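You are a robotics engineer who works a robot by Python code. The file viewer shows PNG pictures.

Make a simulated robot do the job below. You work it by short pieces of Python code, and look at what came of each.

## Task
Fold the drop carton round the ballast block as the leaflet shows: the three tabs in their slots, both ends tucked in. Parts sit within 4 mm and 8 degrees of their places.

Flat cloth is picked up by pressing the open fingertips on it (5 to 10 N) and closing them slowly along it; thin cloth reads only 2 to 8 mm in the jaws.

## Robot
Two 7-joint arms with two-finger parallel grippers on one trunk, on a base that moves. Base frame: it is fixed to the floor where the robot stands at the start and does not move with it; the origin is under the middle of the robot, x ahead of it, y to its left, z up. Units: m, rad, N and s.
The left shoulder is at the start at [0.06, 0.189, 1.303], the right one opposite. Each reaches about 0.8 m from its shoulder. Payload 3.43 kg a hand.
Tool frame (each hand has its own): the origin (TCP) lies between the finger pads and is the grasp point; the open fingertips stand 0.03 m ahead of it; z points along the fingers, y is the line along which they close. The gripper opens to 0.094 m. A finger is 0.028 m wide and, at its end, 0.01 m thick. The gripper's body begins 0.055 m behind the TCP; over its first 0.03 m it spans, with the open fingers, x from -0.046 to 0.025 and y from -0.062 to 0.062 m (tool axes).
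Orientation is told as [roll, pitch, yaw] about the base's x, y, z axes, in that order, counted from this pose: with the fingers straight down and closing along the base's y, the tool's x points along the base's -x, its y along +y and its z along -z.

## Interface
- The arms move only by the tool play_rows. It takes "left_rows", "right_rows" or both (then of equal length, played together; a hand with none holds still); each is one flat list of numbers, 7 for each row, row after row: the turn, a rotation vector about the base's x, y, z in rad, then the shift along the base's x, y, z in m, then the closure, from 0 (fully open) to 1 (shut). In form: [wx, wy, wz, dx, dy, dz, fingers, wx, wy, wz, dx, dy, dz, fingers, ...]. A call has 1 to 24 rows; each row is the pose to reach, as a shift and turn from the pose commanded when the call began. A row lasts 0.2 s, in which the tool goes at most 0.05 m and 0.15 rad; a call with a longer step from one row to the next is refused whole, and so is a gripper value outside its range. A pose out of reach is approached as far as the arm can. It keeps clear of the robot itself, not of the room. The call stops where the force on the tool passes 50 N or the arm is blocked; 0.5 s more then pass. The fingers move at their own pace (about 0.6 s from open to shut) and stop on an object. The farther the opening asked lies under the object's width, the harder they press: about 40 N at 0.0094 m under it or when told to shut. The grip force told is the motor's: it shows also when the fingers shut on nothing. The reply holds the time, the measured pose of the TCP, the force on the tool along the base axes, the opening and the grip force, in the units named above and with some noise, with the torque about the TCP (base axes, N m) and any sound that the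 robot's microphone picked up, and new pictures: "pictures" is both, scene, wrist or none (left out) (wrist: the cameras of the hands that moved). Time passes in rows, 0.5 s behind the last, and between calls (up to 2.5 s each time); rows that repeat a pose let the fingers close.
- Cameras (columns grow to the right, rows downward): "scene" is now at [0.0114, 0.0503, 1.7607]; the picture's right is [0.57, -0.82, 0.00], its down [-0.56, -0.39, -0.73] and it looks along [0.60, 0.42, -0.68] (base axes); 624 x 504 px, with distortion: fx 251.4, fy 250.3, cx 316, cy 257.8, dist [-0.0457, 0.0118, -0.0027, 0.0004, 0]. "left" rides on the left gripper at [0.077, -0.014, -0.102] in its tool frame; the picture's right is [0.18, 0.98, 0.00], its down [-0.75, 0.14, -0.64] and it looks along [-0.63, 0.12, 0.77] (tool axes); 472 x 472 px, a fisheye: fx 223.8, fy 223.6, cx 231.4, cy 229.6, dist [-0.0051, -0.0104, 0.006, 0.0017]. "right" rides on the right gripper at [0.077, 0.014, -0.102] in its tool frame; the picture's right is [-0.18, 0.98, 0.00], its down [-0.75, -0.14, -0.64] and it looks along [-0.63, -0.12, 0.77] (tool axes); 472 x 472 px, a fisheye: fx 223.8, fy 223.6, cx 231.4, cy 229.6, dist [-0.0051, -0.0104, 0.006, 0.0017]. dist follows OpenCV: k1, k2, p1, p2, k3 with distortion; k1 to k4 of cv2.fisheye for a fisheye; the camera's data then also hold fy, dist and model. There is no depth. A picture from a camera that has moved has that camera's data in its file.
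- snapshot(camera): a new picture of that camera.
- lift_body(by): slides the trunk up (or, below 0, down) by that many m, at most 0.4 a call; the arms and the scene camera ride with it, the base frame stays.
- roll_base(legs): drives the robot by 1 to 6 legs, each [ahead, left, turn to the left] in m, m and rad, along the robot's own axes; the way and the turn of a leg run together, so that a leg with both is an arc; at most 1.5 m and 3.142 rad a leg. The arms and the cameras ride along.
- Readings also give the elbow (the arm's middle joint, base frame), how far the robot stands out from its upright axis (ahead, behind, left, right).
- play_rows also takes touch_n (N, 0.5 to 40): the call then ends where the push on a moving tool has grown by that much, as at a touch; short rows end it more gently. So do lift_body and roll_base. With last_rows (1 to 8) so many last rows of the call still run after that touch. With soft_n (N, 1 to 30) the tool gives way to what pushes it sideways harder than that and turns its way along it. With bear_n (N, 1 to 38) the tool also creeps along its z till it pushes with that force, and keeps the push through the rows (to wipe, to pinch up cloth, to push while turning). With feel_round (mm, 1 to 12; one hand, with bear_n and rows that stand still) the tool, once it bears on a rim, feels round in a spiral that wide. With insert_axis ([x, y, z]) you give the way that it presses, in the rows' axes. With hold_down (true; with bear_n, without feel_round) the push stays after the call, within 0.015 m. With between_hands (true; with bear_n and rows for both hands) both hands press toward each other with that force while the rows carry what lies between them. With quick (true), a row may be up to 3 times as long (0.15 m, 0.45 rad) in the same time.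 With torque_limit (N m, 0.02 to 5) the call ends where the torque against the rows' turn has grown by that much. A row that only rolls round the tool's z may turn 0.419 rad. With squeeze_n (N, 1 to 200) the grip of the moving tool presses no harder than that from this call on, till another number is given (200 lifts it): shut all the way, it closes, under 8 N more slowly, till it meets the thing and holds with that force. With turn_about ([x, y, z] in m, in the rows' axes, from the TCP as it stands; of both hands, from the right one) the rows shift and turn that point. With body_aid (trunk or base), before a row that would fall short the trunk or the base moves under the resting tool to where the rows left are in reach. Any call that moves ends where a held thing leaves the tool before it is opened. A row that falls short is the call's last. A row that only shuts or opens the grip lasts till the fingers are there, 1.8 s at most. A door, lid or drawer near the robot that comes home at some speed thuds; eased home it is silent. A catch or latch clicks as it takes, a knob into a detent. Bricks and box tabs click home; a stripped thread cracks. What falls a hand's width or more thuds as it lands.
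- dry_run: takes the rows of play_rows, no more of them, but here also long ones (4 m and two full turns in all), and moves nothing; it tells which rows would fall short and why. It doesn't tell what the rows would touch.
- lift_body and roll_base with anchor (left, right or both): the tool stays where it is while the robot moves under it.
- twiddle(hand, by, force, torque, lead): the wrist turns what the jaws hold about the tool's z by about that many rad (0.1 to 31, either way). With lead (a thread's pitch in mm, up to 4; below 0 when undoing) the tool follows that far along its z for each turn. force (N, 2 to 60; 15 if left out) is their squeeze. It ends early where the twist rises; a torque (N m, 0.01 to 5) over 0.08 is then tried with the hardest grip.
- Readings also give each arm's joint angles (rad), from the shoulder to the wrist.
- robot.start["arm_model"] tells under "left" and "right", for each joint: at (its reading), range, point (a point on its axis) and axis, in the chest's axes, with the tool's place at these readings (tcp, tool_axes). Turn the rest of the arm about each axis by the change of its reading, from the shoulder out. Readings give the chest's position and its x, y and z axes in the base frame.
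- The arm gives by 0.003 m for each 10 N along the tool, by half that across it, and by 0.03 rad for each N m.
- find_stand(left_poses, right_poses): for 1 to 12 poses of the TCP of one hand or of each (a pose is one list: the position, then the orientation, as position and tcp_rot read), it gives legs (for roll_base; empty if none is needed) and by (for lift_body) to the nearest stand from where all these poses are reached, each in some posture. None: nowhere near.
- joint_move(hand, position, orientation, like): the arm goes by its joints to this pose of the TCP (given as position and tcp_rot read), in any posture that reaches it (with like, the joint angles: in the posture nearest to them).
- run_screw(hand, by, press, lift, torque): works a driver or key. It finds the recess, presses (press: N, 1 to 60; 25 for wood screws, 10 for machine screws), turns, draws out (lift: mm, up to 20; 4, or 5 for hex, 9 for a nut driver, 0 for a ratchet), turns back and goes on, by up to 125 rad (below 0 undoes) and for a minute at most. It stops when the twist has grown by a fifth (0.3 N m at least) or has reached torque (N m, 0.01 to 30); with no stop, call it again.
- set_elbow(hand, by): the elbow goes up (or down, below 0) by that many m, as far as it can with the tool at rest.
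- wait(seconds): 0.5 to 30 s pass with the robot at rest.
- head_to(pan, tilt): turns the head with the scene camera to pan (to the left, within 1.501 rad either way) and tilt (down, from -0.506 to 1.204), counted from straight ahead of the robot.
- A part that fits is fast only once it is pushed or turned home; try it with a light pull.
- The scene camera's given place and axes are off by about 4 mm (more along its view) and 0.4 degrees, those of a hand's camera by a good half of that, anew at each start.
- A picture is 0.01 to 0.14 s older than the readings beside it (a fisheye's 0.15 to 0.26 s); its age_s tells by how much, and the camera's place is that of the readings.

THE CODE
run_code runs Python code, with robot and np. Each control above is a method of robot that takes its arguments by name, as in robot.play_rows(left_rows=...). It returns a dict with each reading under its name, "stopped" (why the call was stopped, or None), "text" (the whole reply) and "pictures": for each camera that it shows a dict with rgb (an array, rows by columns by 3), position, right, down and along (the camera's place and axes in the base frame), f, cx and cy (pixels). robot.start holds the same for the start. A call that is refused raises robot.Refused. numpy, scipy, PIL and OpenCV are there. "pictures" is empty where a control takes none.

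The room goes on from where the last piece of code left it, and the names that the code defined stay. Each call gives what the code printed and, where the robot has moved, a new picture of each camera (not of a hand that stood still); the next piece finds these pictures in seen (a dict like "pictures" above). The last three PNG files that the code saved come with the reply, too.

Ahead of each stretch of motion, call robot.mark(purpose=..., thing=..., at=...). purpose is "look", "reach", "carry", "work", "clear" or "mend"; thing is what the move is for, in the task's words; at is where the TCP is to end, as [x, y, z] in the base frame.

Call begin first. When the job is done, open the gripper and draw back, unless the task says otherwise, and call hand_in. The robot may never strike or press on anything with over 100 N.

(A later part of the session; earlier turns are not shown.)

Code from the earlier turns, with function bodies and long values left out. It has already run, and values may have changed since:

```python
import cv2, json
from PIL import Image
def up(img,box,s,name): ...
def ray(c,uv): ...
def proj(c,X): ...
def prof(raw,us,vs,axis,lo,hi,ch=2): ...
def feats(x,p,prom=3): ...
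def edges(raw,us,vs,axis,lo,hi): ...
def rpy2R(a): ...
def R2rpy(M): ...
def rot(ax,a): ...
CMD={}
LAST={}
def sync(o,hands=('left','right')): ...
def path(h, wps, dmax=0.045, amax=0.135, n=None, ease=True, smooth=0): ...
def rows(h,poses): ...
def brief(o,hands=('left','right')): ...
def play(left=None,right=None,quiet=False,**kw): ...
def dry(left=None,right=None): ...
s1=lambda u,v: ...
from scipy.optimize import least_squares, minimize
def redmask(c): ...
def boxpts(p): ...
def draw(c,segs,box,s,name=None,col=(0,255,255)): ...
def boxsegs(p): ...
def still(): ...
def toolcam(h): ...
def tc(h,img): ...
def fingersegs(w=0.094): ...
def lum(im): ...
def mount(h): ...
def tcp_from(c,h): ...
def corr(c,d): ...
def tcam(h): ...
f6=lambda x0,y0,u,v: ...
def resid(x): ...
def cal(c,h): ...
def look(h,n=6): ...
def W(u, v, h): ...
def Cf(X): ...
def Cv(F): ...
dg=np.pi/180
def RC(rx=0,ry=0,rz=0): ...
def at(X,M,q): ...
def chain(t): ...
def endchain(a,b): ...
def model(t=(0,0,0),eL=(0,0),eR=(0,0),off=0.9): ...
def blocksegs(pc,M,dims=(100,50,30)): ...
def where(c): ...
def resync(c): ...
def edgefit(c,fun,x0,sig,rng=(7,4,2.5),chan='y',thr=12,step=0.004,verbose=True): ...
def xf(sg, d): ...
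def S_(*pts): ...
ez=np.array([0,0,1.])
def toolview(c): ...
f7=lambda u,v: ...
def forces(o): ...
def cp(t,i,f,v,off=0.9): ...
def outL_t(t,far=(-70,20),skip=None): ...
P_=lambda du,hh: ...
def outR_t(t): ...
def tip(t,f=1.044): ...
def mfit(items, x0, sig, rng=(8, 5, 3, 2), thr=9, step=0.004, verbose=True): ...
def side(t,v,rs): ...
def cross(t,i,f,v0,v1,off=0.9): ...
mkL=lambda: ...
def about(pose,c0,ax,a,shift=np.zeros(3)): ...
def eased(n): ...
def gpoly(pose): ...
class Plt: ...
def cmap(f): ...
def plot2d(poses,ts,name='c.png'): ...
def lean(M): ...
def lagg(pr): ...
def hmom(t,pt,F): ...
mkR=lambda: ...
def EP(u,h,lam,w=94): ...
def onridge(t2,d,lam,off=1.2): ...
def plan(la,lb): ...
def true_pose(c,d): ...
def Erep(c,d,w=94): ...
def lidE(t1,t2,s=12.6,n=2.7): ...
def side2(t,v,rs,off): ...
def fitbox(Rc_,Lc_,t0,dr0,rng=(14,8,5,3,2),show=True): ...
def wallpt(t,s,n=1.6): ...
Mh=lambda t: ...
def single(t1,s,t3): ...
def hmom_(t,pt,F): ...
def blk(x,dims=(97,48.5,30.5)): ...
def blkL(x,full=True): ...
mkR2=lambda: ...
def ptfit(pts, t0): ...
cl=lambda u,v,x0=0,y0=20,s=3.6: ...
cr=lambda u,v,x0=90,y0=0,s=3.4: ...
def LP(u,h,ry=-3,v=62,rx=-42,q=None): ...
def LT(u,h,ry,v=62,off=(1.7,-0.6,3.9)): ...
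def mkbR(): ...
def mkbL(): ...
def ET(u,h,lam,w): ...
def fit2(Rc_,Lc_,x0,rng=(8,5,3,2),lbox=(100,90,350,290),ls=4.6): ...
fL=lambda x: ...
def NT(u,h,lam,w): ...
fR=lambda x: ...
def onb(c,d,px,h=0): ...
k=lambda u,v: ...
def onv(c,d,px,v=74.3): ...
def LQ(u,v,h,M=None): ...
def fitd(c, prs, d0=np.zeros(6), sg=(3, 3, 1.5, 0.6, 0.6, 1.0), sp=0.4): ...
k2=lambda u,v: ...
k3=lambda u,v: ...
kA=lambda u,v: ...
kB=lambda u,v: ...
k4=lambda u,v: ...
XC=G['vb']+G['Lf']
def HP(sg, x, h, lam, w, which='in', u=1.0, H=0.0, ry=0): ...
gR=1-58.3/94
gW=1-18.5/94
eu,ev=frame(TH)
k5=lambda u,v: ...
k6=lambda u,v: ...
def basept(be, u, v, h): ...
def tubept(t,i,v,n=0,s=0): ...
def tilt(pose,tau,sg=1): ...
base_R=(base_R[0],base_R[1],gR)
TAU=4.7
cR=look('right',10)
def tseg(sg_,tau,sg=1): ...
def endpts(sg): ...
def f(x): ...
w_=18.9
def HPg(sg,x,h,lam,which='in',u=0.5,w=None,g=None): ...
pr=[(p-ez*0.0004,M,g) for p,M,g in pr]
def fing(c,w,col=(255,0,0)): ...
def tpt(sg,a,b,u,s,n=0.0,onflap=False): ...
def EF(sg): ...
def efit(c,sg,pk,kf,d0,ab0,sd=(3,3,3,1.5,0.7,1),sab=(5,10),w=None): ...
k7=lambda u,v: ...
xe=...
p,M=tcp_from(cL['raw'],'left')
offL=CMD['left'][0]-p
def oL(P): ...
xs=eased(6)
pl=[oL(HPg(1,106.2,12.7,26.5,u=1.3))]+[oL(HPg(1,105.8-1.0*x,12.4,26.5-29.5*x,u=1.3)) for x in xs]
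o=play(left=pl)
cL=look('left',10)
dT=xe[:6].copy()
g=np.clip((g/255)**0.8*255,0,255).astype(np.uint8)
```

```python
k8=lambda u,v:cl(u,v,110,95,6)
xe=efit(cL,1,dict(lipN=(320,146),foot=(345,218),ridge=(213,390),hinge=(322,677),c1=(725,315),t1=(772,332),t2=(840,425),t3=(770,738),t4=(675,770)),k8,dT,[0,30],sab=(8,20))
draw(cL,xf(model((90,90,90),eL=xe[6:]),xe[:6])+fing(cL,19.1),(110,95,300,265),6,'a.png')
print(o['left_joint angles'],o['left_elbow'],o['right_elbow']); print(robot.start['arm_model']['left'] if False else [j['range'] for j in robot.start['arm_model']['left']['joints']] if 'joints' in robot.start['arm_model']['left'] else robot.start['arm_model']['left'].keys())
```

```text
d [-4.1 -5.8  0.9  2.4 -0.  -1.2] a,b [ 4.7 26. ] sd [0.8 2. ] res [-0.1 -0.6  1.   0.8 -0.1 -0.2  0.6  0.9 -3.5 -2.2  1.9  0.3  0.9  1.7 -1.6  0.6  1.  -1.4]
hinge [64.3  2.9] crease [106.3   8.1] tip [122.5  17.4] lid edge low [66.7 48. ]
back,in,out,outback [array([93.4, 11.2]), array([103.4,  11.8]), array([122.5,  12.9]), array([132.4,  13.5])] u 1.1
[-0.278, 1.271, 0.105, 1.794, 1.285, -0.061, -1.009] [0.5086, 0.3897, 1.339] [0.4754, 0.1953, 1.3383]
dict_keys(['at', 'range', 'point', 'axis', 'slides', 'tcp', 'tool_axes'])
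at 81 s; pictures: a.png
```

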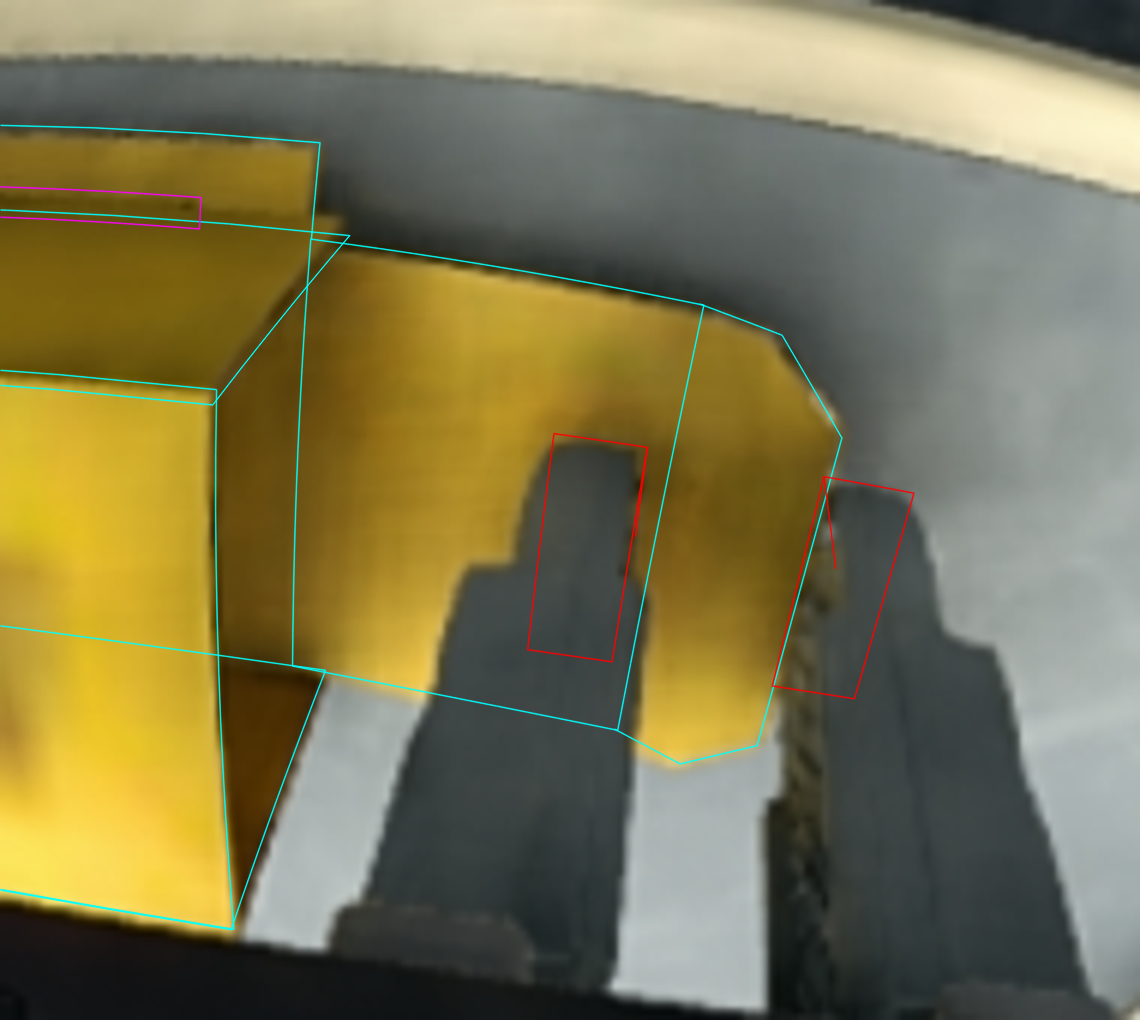

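```python
cR0=cR; cR=look('right',10); where(cR0); where(cR)
a=np.array(Image.fromarray(cR0['rgb'][0:280,120:340]).resize((660,840),Image.BICUBIC)); b=np.array(Image.fromarray(cR['rgb'][0:280,120:340]).resize((660,840),Image.BICUBIC))
Image.fromarray(np.hstack([a,b])).save('a.png')
def shift(A,B,box):
    x0,y0,x1,y1=box; f=lambda I:cv2.cvtColor(I[y0:y1,x0:x1],cv2.COLOR_RGB2GRAY).astype(np.float32)
    Wm=np.eye(2,3,dtype=np.float32); cv2.findTransformECC(f(A),f(B),Wm,cv2.MOTION_TRANSLATION); return Wm[:,2].round(2)
for nm,bx in(('back corner',(140,120,170,148)),('ridge',(255,98,275,122)),('print',(190,160,250,250)),('tongue',(150,15,200,60))): print(nm,shift(cR0['rgb'],cR['rgb'],bx))
```

```text
right is [  0.6 -20.8  52.7] [ 0.0024 -0.0791  1.699 ] cmd [  0.9 -24.   54.2] [-0.003  -0.1047  1.703 ]
right is [  0.  -23.7  53.1] [ 0.0018 -0.1024  1.6981] cmd [  0.9 -24.   54.2] [-0.003  -0.1047  1.703 ]
back corner [-2.09  1.63]
ridge [0.72 1.76]
print [ 0.57 -0.92]
tongue [-1.86 -3.89]
at 81 s; pictures: a.png
```

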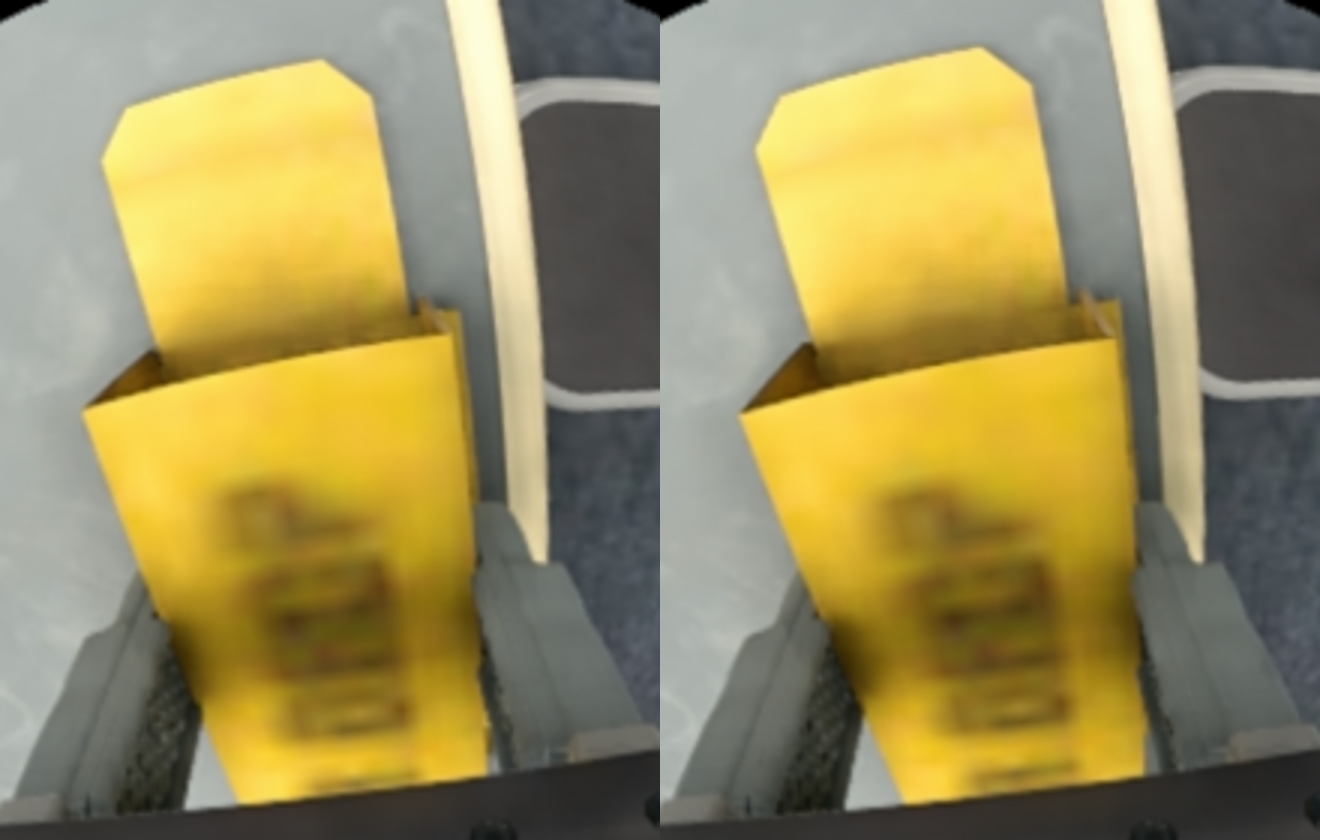

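```python
p,M=tcp_from(cL['raw'],'left'); offL=CMD['left'][0]-p; print(Cf(CMD['left'][0])-Cf(p))
g11=1-11/94
sch=[(122.2,12.3,-2,19,.2),(121.2,10.4,-0.5,19,.6),(119.8,8.4,1,19,.95),(115.5,7.7,2.5,11,1),(112,7.6,4,11,1),(108.5,7.6,5.5,11,1),(106,7.6,6,11,1)]
pl=[oL(HPg(1,x,h,lam,'out',u=0.0,w=w,g=gW if w>15 else g11)) for x,h,lam,w,_ in sch]
R0_=tuple(CMD['right'])
pr=[about(R0_,W(0,-22,2),eu,-3*f_,shift=-ez*0.006*f_) for *_,f_ in sch]
dry(left=pl,right=pr)
robot.mark(purpose='work',thing='drop carton',at=[float(x) for x in pl[-1][0]])
o=play(left=pl,right=pr,touch_n=16); forces(o)
cL=look('left',10); where(cL)
dT=np.array([-4,-5.5,-0.7,0,0,-1.2])
draw(cL,xf(model((90,90,90),eL=(0,100)),dT),(110,95,300,265),6,'a.png')
g=cL['rgb'].astype(float); g=np.clip((g/255)**0.8*255,0,255).astype(np.uint8)
up(g,(110,95,300,265),6,'b.png')
```

```text
[-0.6166  2.4833 -0.5145]
every row is in reach
t 83.0 stopped: None
  left p [0.5354 0.3893 0.8612] rpy [-0.099 -0.002  0.133] F [-0.1, 1.0, -0.1] M [0.13, 0.0, 0.01] w 0.0108 gf 1.0
  right p [0.5521 0.2629 0.8718] rpy [ 0.005 -0.059  1.707] F [-0.9, -4.6, 6.3] M [-0.03, 0.24, 0.09] w 0.0618 gf 13.3
  > left joints allow a turn about the tool's z of: [2.967, -5.061]
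  > right joints allow a turn about the tool's z of: [5.411, -1.745]
left F [ 0.03  1.   -0.1 ] mean None M [ 0.13 -0.02  0.01]
right F [-1.5  -4.44  6.3 ] mean None M [0.   0.24 0.09]
left is [  1.7 105.3  38.9] [-0.0986 -0.0031  0.1358] cmd [ -0.6 106.1  37.5] [-0.1047  0.      0.1321]
at 83 s; pictures: scene, left, a.png, b.png
```

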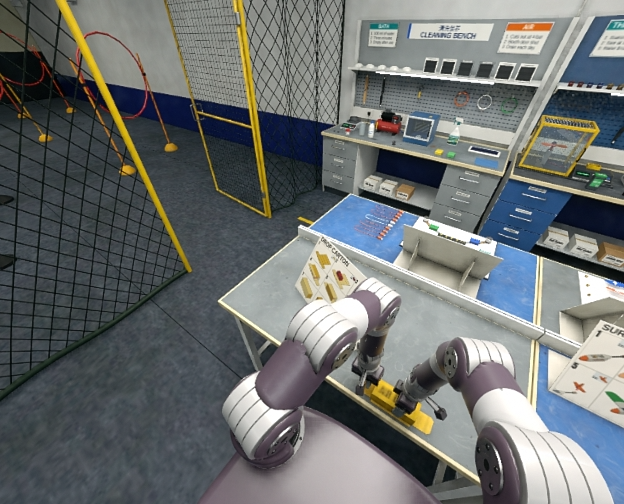

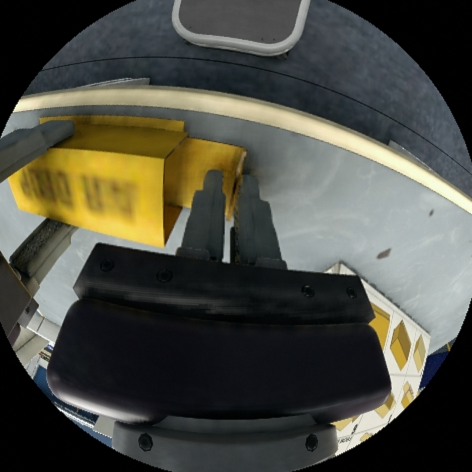

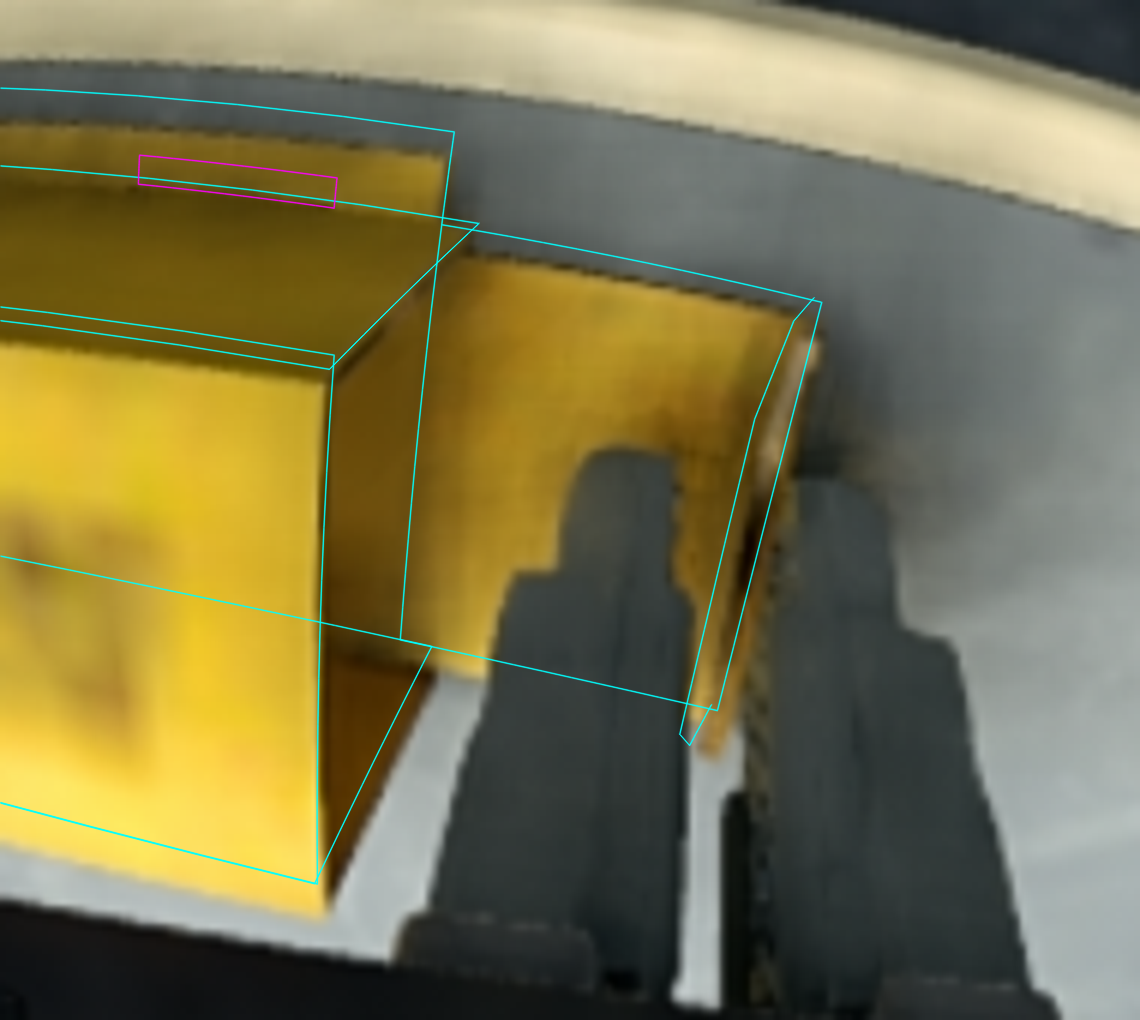

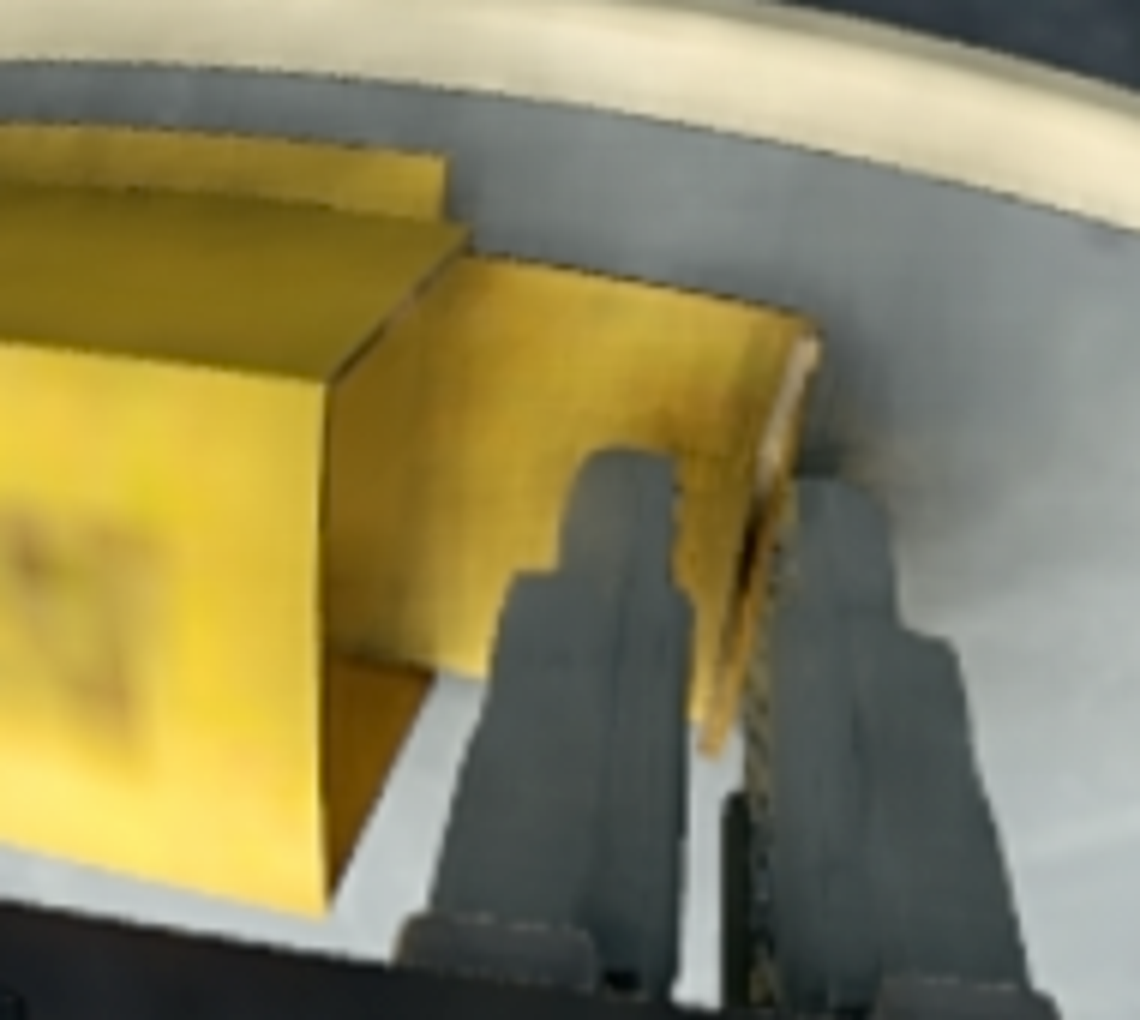

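```python
xe=efit(cL,1,dict(lipN=(446,156),foot=(472,227),ridge=(328,381),back=(328,916),hinge=(433,675),c1=(815,320),t1=(808,342),t2=(768,470),t4=(710,755)),k8,[0,-5,-0.7,0,0,0],[0,90],sd=(4,4,2,0.5,0.5,1),sab=(3,20))
cR=look('right',10); where(cR)
draw(cR,xf(model((90,90,90)),[0,-4,0,0,0,0]),(120,0,340,200),5,'a.png')
cS=look('scene',8); 
up(cS['rgb'],(340,350,460,450),9,'b.png')
print(robot.start['arm_model']['left']['range'])
print(o['left_joint angles'],o['right_joint angles'])
```

```text
d [-0.3 -5.4 -1.  -0.2  0.6 -0.3] a,b [ 2.4 90.9] sd [0.6 1. ] res [ 0.2 -0.4  0.6  0.8 -0.1  1.  -0.3 -0.   0.6 -0.6 -0.1 -0.2 -1.3  0.8  1.6 -3.1 -1.3  1.9]
hinge [64.8 -2.2] crease [107.1  -0.6] tip [107.1  18.1] lid edge low [69.2 42.8]
back,in,out,outback [array([87. , 10.6]), array([96.9,  9.6]), array([107.7,   8.5]), array([117.6,   7.5])] u 1.8
right is [ -0.1 -22.3  50.8] [ 0.0055 -0.0585  1.7049] cmd [  0.9 -21.2  48.3] [-0.003  -0.0524  1.703 ]
[[-2.25147, 2.25147], [-0.31416, 2.70526], [-0.45379, 1.65806], [0.03491, 2.56563], [-2.86234, 2.86234], [-2.00713, 0.95993], [-3.00197, 3.00197]]
[-0.206, 0.974, 0.716, 1.393, 1.237, 0.103, -1.028] [-0.422, 0.92, 0.784, 1.258, 0.337, 0.168, -1.484]
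at 83 s; pictures: a.png, b.png
```

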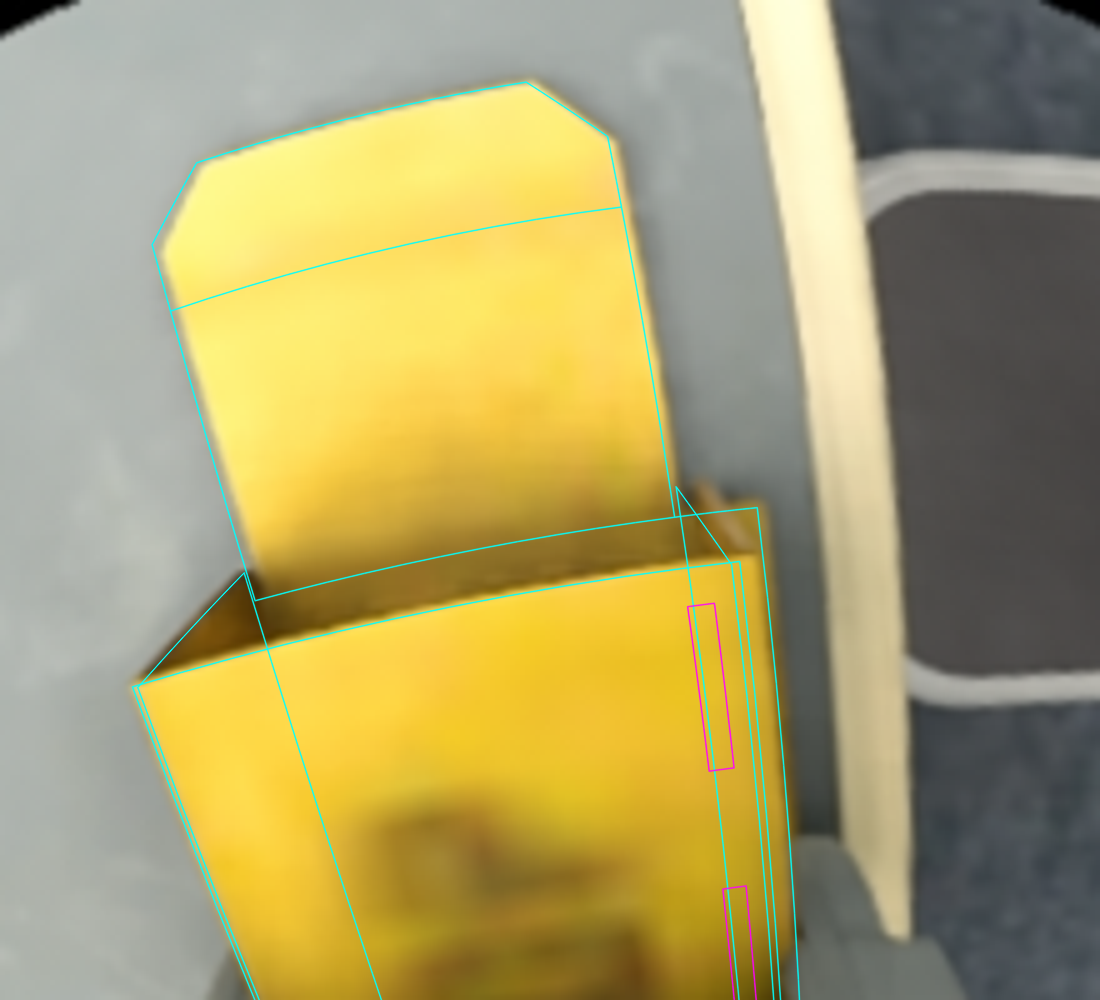

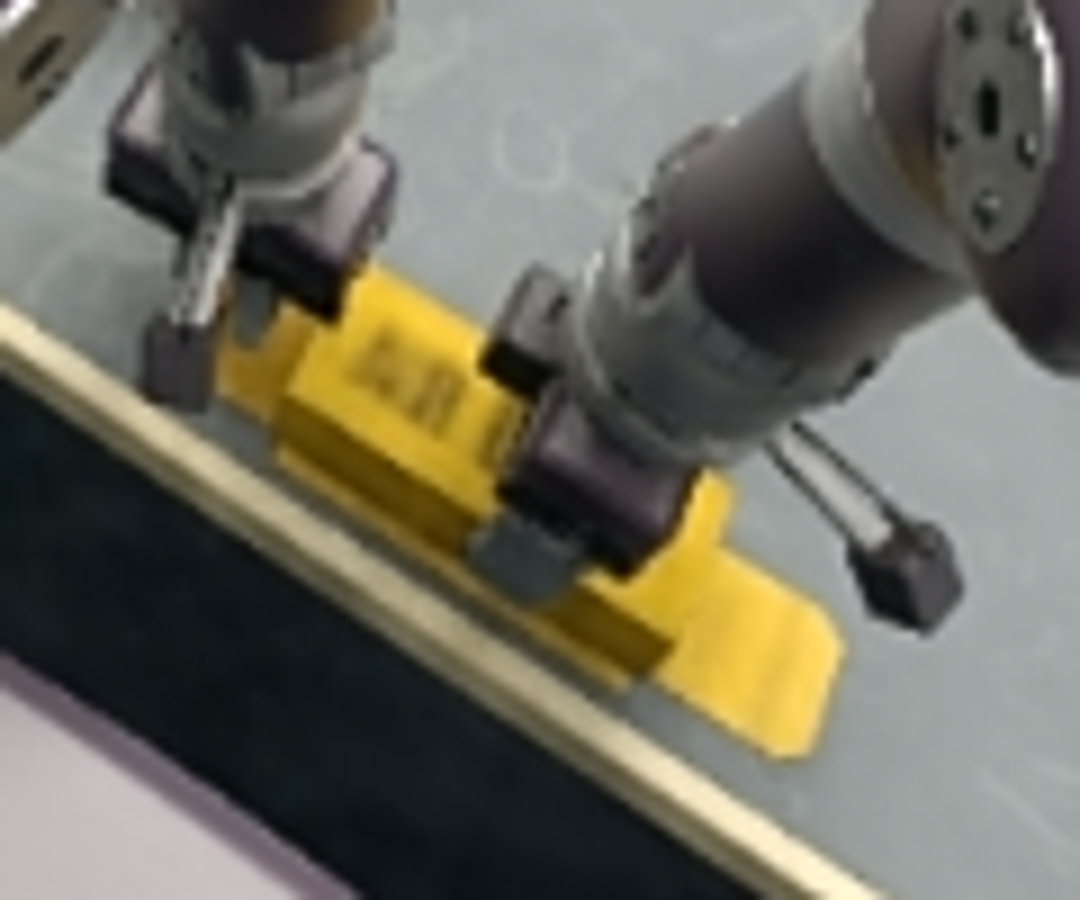

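```python
O=W(-0.4,-4.7,0)[:2]
p,M=tcp_from(cL['raw'],'left'); offL=CMD['left'][0]-p
def GL(v,h,lean=10,yaw=-90,w=82,u=0.9):
    M=RC(-lean,0,yaw); return (at(W(u,v,h),M,(0,0,30)),M,1-w/94)
w1=oL(HPg(1,120,14,6,'out',u=1.5,w=11,g=g11)); w2=oL(HPg(1,126,30,7,'out',u=1.5,w=11,g=g11))
pl=path('left',[w1,w2],n=3,ease=False)
keep=list(CMD['left']); CMD['left']=list(pl[-1])
pl2=path('left',[GL(120,56,9,-18,11),GL(112,66,10,-55,11),GL(88,66,10,-90,11)],n=12,ease=False,smooth=1); CMD['left']=keep
pl=pl+[(p,M,g11 if i<4 else 1-82/94) for i,(p,M,g) in enumerate(pl2)]
p0,M0,g0=CMD['right']
pr=[(p0+(ez*0.002-ev*0.0007)*min(1,i/5),M0,gR if i<8 else 1-80/94) for i in range(len(pl))]
for p,M,g in pl: print(Cf(p+M[:,2]*0.03).round(1),R2rpy(M).round(2),round(g,2))
dry(left=pl,right=pr)
```

```text
[ -0.8 115.   12.8] [-0.1   0.    0.13] 0.88
[ -0.9 118.3  20.9] [-0.11  0.    0.13] 0.88
[ -0.9 121.4  29.2] [-0.12  0.    0.13] 0.88
[ -0.1 120.8  40.3] [-0.14 -0.02  0.  ] 0.88
[  0.5 120.   50.1] [-0.15 -0.04 -0.13] 0.88
[  0.8 118.9  56.3] [-0.15 -0.06 -0.25] 0.88
[  0.9 117.4  59.2] [-0.14 -0.08 -0.38] 0.88
[  0.9 115.8  61.3] [-0.13 -0.1  -0.51] 0.13
[  0.9 114.2  63.3] [-0.12 -0.12 -0.64] 0.13
[  0.9 112.   65. ] [-0.11 -0.14 -0.78] 0.13
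[  0.9 108.3  65.8] [-0.09 -0.15 -0.91] 0.13
[  0.9 103.4  66. ] [-0.07 -0.16 -1.04] 0.13
[ 0.9 98.3 66. ] [-0.05 -0.17 -1.17] 0.13
[ 0.9 93.1 66. ] [-0.02 -0.17 -1.31] 0.13
[ 0.9 88.  66. ] [-0.   -0.17 -1.44] 0.13
every row is in reach
at 83 s; pictures: scene
```

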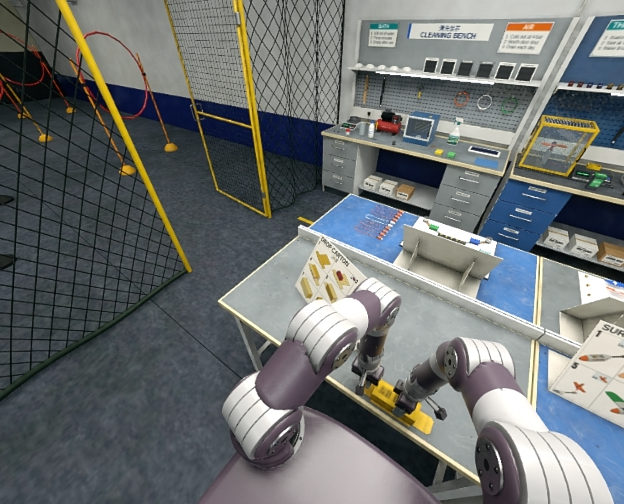

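```python
robot.mark(purpose='reach',thing='drop carton',at=[float(x) for x in pl[-1][0]])
o=play(left=pl,right=pr); forces(o)
cL=look('left',10); cR=look('right',10); where(cL); where(cR)
draw(cL,model((90,90,90),eL=(0,45)),(130,100,340,290),5,'a.png')
draw(cR,model((90,90,90)),(120,0,340,280),3.8,'b.png')
cS=look('scene',8); 
up(cS['rgb'],(340,350,460,450),9,'c.png')
```

```text
t 86.5 stopped: None
  left p [0.5385 0.3718 0.9182] rpy [-0.001 -0.179 -1.444] F [0.1, 0.5, 1.0] M [0.0, 0.03, -0.02] w 0.0816 gf 0.1
  right p [0.5528 0.2632 0.8719] rpy [ 0.001 -0.052  1.709] F [0.8, 0.4, 0.6] M [0.0, -0.02, -0.02] w 0.0799 gf 0.1
  > left joints allow a turn about the tool's z of: [1.222, -2.618]
  > right joints allow a turn about the tool's z of: [5.411, -1.745]
left F [0.16 0.48 1.  ] mean None M [ 0.    0.03 -0.02]
right F [0.85 0.29 0.6 ] mean None M [-0.   -0.02 -0.02]
left is [ 0.6 91.5 97.1] [-0.0022 -0.1772 -1.4464] cmd [ 0.9 93.2 95.5] [-0.     -0.1745 -1.4387]
right is [ -0.4 -17.   50.3] [ 0.0003 -0.0552  1.7083] cmd [  1.3 -17.2  50.3] [-0.003  -0.0524  1.703 ]
at 86 s; pictures: scene, right, left, a.png, b.png, c.png
```

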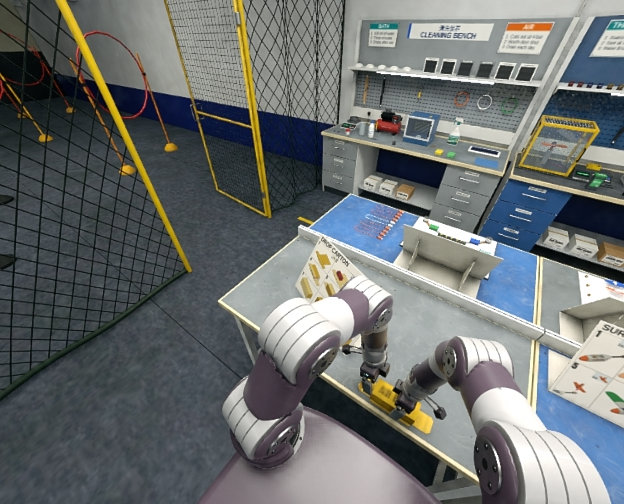

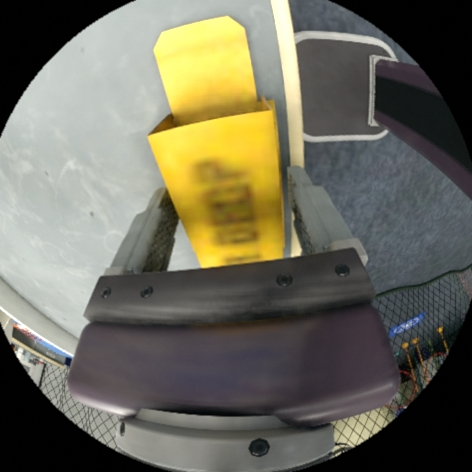

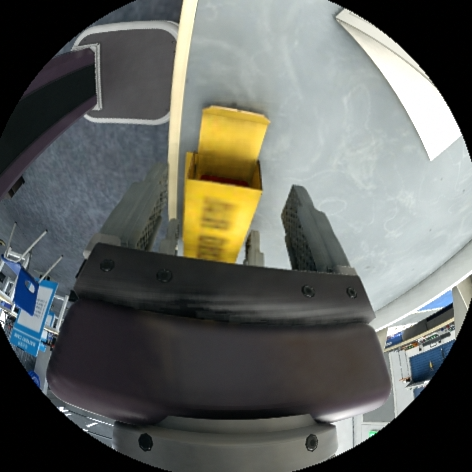

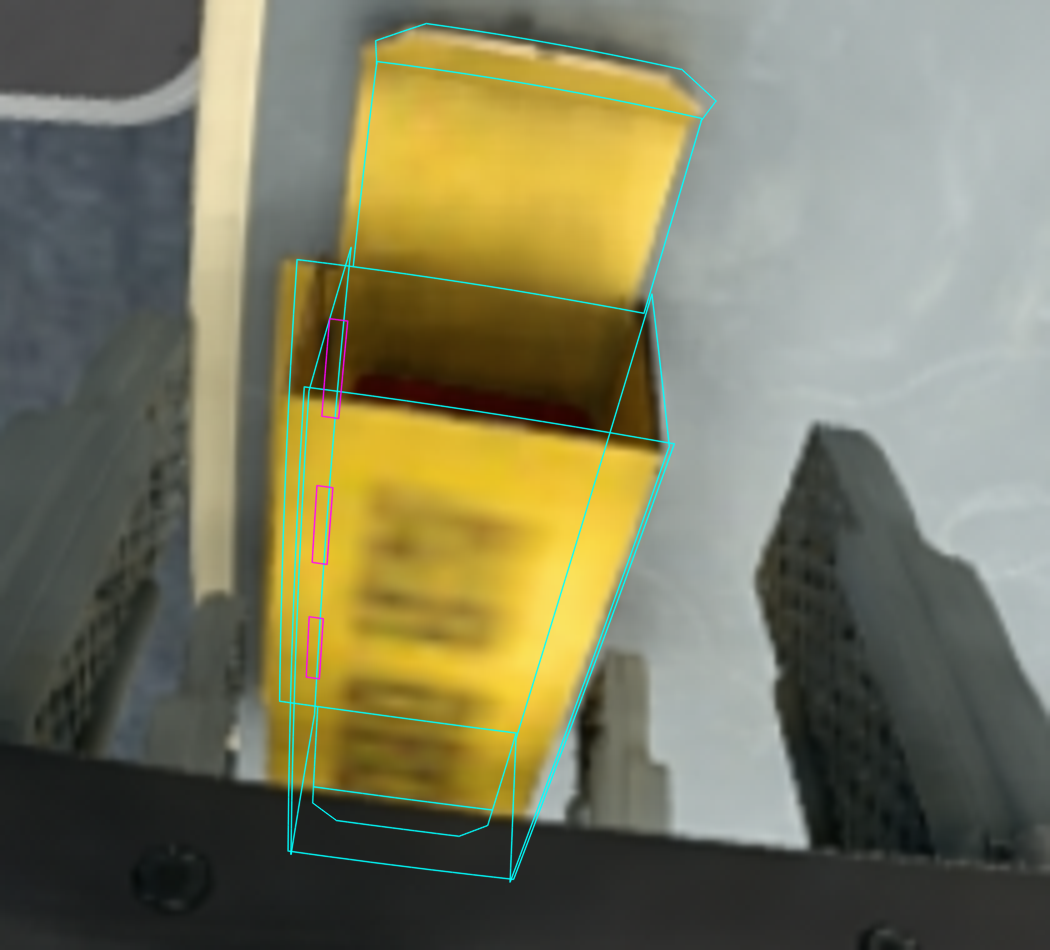

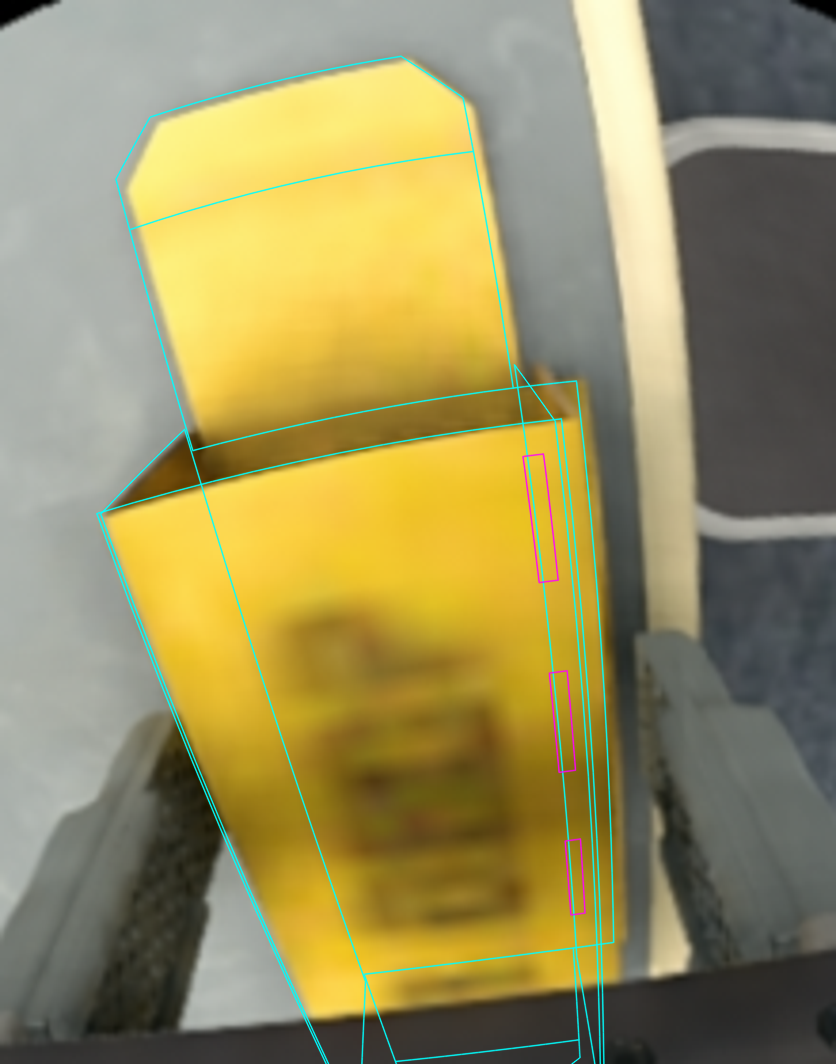

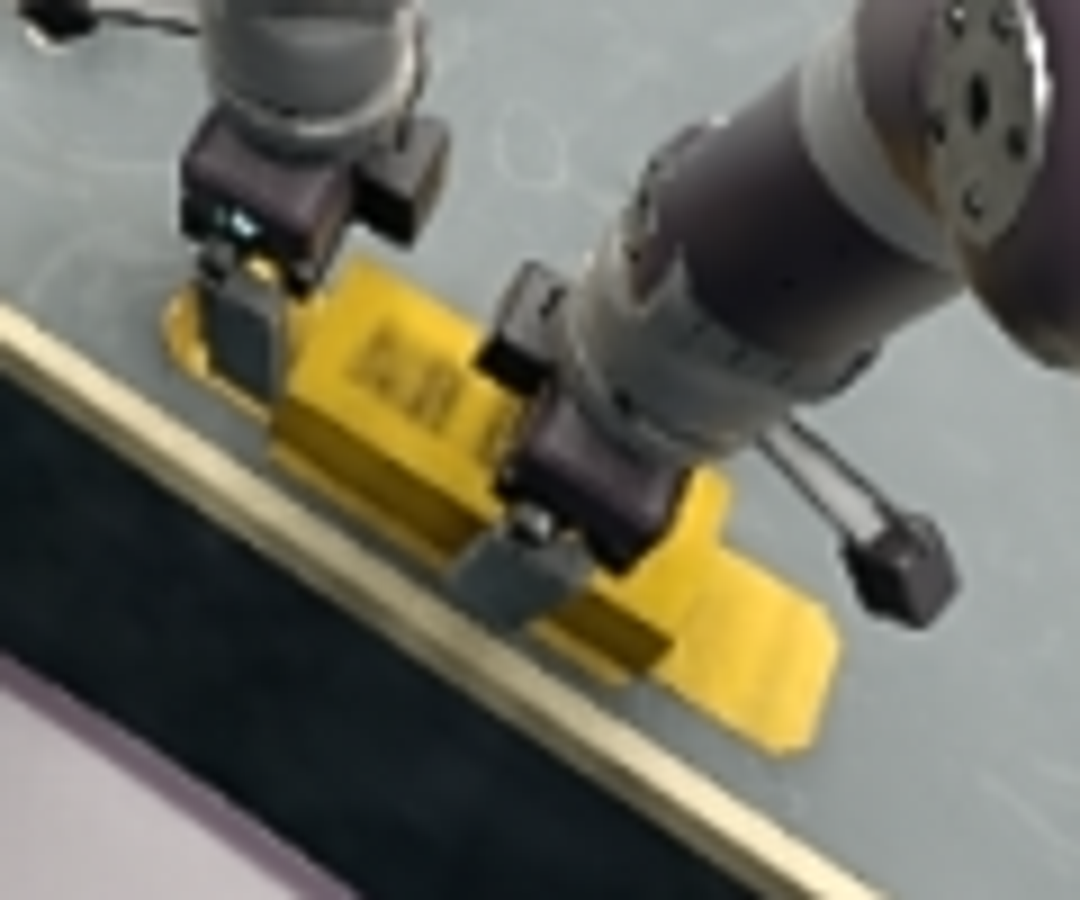

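```python
k9=lambda u,v:cl(u,v,130,100,5)
xe=efit(cL,1,dict(lipN=(282,260),ridge=(288,393),back=(665,455),hinge=(646,300),t2=(418,30),t3=(670,74),t4=(703,110),t1=(364,45)),k9,[-1.5,-1,0,0,0,0],[0,48],sd=(4,4,2,0.5,0.5,1),sab=(2,20))
def onbase(c,d,px,h=0):
    a=xf([(W(0,0,h),W(1,0,h)),(W(0,1,h),W(0,0,h+1))],d); P0=a[0][0]; e1=(a[0][1]-P0)*1e3; e2=(a[1][0]-P0)*1e3; n=(a[1][1]-P0)*1e3
    r=ray(c,np.array(px)); t=((P0-c['position'])@n)/(r@n); X=c['position']+r*t[:,None]-P0; return (np.c_[X@e1,X@e2]*1e3).round(1)
g=cL['rgb'].astype(float); g=np.clip((g/255)**0.55*255,0,255).astype(np.uint8)
up(g,(180,140,270,200),12,'a.png')
print(onbase(cL,xe[:6],[k9(360,374),k9(592,412)]))
def GR(v,h,lean,yaw,w,u=0.9):
    M=RC(lean,0,yaw); return (at(W(u,v,h),M,(0,0,30)),M,1-w/94)
preR=HP(-1,XC+9,31,30,18.9,'in',u=1.0)
pr=path('right',[GR(-40,44,4,90,80),GR(-80,62,8,76,80),GR(-118,60,18,40,80),(preR[0]+ez*0.010,RC(28,0,8),gW),preR],dmax=0.03,amax=0.14,n=18,smooth=1)
pr=[(p,M,1-80/94 if i<9 else gW) for i,(p,M,g) in enumerate(pr)]
gL=1-56.8/94
Lg=GL(3,15,10,-90,82,u=-0.6)
pl=path('left',[GL(50,54,10,-90,82,u=0),GL(10,28,10,-90,82,u=-0.6),Lg],n=9,smooth=1)
pl=[tuple(CMD['left'])]+pl; pl=pl[:-1]+[(Lg[0],Lg[1],1-70/94)]+[(Lg[0],Lg[1],gL)]*2
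for i in range(18):
    a_=pl[min(i,len(pl)-1)]; b_=pr[i]; print(i,Cf(a_[0]+a_[1][:,2]*0.03).round(0),round(a_[2],2),'|',Cf(b_[0]+b_[1][:,2]*0.03).round(0),R2rpy(b_[1]).round(2),round(b_[2],2))
dry(left=pl+[pl[-1]]*(18-len(pl)),right=pr)
```

```text
d [-3.7 -1.8 -1.1  0.2  0.3 -1. ] a,b [ 0.6 45.6] sd [1.2 2.7] res [ 0.5  0.2 -0.6  0.1  0.3 -0.3 -0.1  0.1 -0.3 -0.4 -0.   0.5 -0.  -0.2  0.3  0.1]
hinge [68.4 -1.7] crease [110.7  -1.2] tip [124.3  11.7] lid edge low [72.4 43.3]
back,in,out,outback [array([86.6, 67.7]), array([86.5, 67.7]), array([85.8, 67.5]), array([85.8, 67.5])] u 0.5
[[-20.6  45.6]
 [ 27.7  45.7]]
0 [ 1. 88. 66.] 0.13 | [  1. -20.  24.] [-0.   -0.05  1.7 ] 0.15
1 [ 1. 82. 64.] 0.13 | [  1. -28.  32.] [-0.   -0.06  1.7 ] 0.15
2 [ 1. 72. 61.] 0.13 | [  1. -41.  42.] [-0.   -0.07  1.7 ] 0.15
3 [ 0. 60. 57.] 0.13 | [  1. -58.  52.] [ 0.01 -0.1   1.59] 0.15
4 [-0. 47. 51.] 0.13 | [  1. -75.  59.] [ 0.03 -0.13  1.47] 0.15
5 [-0. 35. 44.] 0.13 | [  1. -86.  61.] [ 0.07 -0.16  1.35] 0.15
6 [-0. 23. 36.] 0.13 | [  1. -94.  61.] [ 0.1  -0.17  1.23] 0.15
7 [-1. 12. 28.] 0.13 | [   0. -101.   61.] [ 0.14 -0.19  1.1 ] 0.15
8 [-1.  6. 20.] 0.13 | [   1. -108.   60.] [ 0.19 -0.2   0.98] 0.15
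9 [-1.  3. 15.] 0.26 | [   1. -115.   59.] [ 0.23 -0.2   0.85] 0.8
10 [-1.  3. 15.] 0.4 | [   1. -119.   56.] [ 0.28 -0.19  0.73] 0.8
11 [-1.  3. 15.] 0.4 | [   1. -122.   51.] [ 0.34 -0.17  0.61] 0.8
12 [-1.  3. 15.] 0.4 | [   1. -125.   46.] [ 0.39 -0.14  0.49] 0.8
13 [-1.  3. 15.] 0.4 | [   1. -128.   41.] [ 0.44 -0.11  0.37] 0.8
14 [-1.  3. 15.] 0.4 | [   1. -130.   36.] [ 0.48 -0.07  0.27] 0.8
15 [-1.  3. 15.] 0.4 | [   1. -130.   31.] [ 0.51 -0.03  0.19] 0.8
16 [-1.  3. 15.] 0.4 | [   1. -130.   28.] [ 0.52 -0.01  0.15] 0.8
17 [-1.  3. 15.] 0.4 | [   1. -130.   26.] [0.52 0.   0.13] 0.8
every row is in reach
at 86 s; pictures: scene, a.png
```

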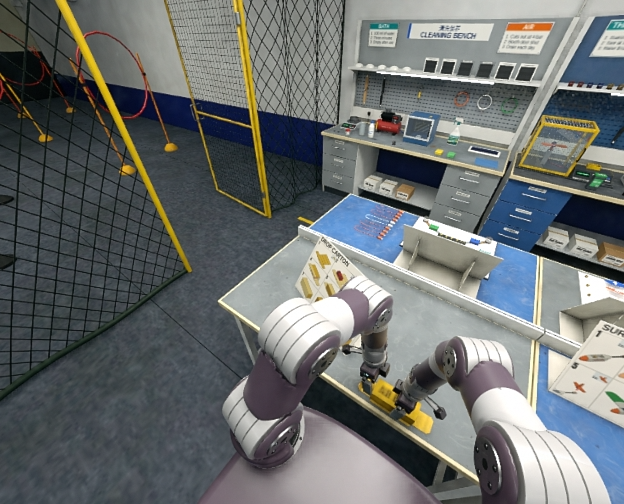

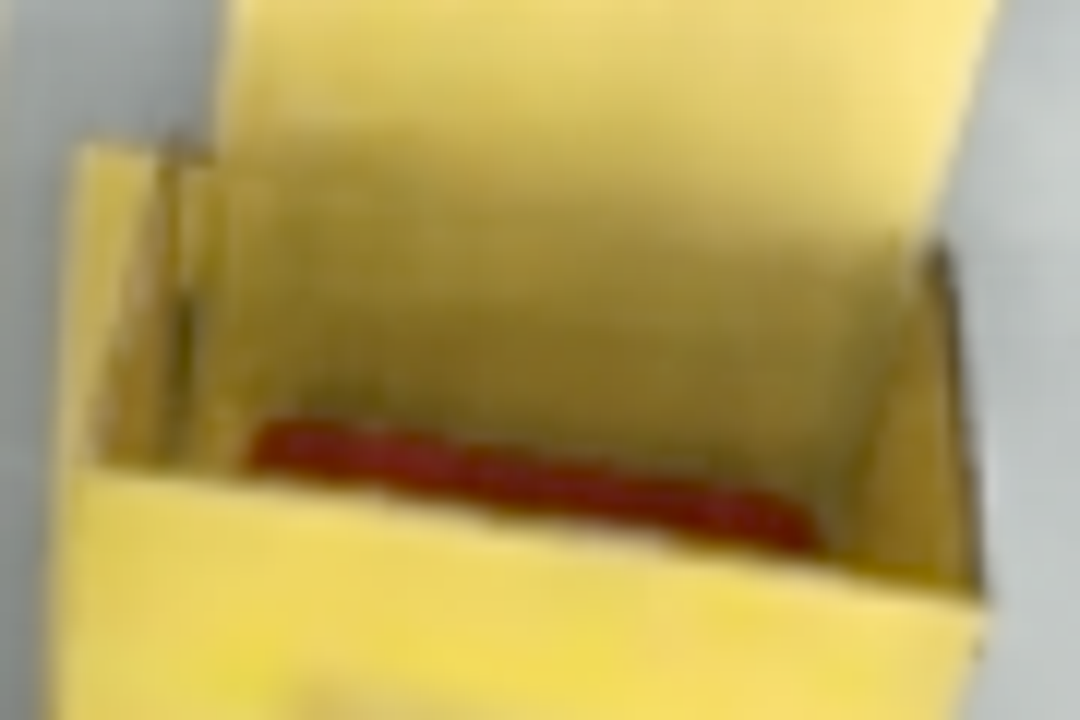

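```python
Lg=GL(3,15,10,-90,82,u=-1.0)
pl=path('left',[GL(50,54,10,-90,82,u=-0.3),GL(10,28,10,-90,82,u=-1.0),Lg],n=9,smooth=1)
pl=[tuple(CMD['left'])]+pl; pl=pl[:-1]+[(Lg[0],Lg[1],1-70/94)]+[(Lg[0],Lg[1],gL)]*3
base_L=(Lg[0],Lg[1],gL); TAU=5.8
for x in eased(5):
    P=tilt(base_L,TAU*x,-1); pl.append((P[0]-ez*0.0004*x,P[1],gL))
print(len(pl),len(pr))
robot.mark(purpose='reach',thing='drop carton',at=[float(x) for x in pr[-1][0]])
o=play(left=pl,right=pr); forces(o)
cL=look('left',10); cR=look('right',10); where(cL); where(cR)
draw(cL,tseg(model((90,90,90),eL=(5,45)),TAU,-1),(110,0,340,280),3.8,'a.png')
draw(cR,tseg(model((90,90,90)),TAU,-1),(180,80,370,250),6,'b.png')
g=cR['rgb'].astype(float); g=np.clip((g/255)**0.8*255,0,255).astype(np.uint8)
up(g,(180,80,370,250),6,'c.png')
```

```text
18 18
t 91.2 stopped: None
  left p [0.5496 0.2927 0.872 ] rpy [-0.001 -0.273 -1.444] F [0.8, -0.2, -2.0] M [0.02, 0.07, 0.02] w 0.0651 gf 35.9
  right p [0.5701 0.1378 0.8742] rpy [ 0.521 -0.002  0.13 ] F [0.5, 0.0, 0.6] M [0.02, -0.02, 0.02] w 0.0186 gf 0.1
  > left joints allow a turn about the tool's z of: [1.222, -6.109]
  > right joints allow a turn about the tool's z of: [4.712, -2.094]
left F [ 0.77 -0.3  -2.  ] mean None M [0.03 0.07 0.02]
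right F [ 0.5  -0.07  0.6 ] mean None M [ 0.02 -0.02  0.02]
left is [ 0.2 11.7 51.2] [ 0.0008 -0.2727 -1.4419] cmd [-1.  13.2 50.4] [ 0.     -0.2758 -1.4387]
right is [   1.1 -144.6   51.9] [ 0.5223 -0.0012  0.1293] cmd [   1.  -144.7   52.3] [0.5236 0.     0.1321]
at 91 s; pictures: scene, right, left, a.png, b.png, c.png
```

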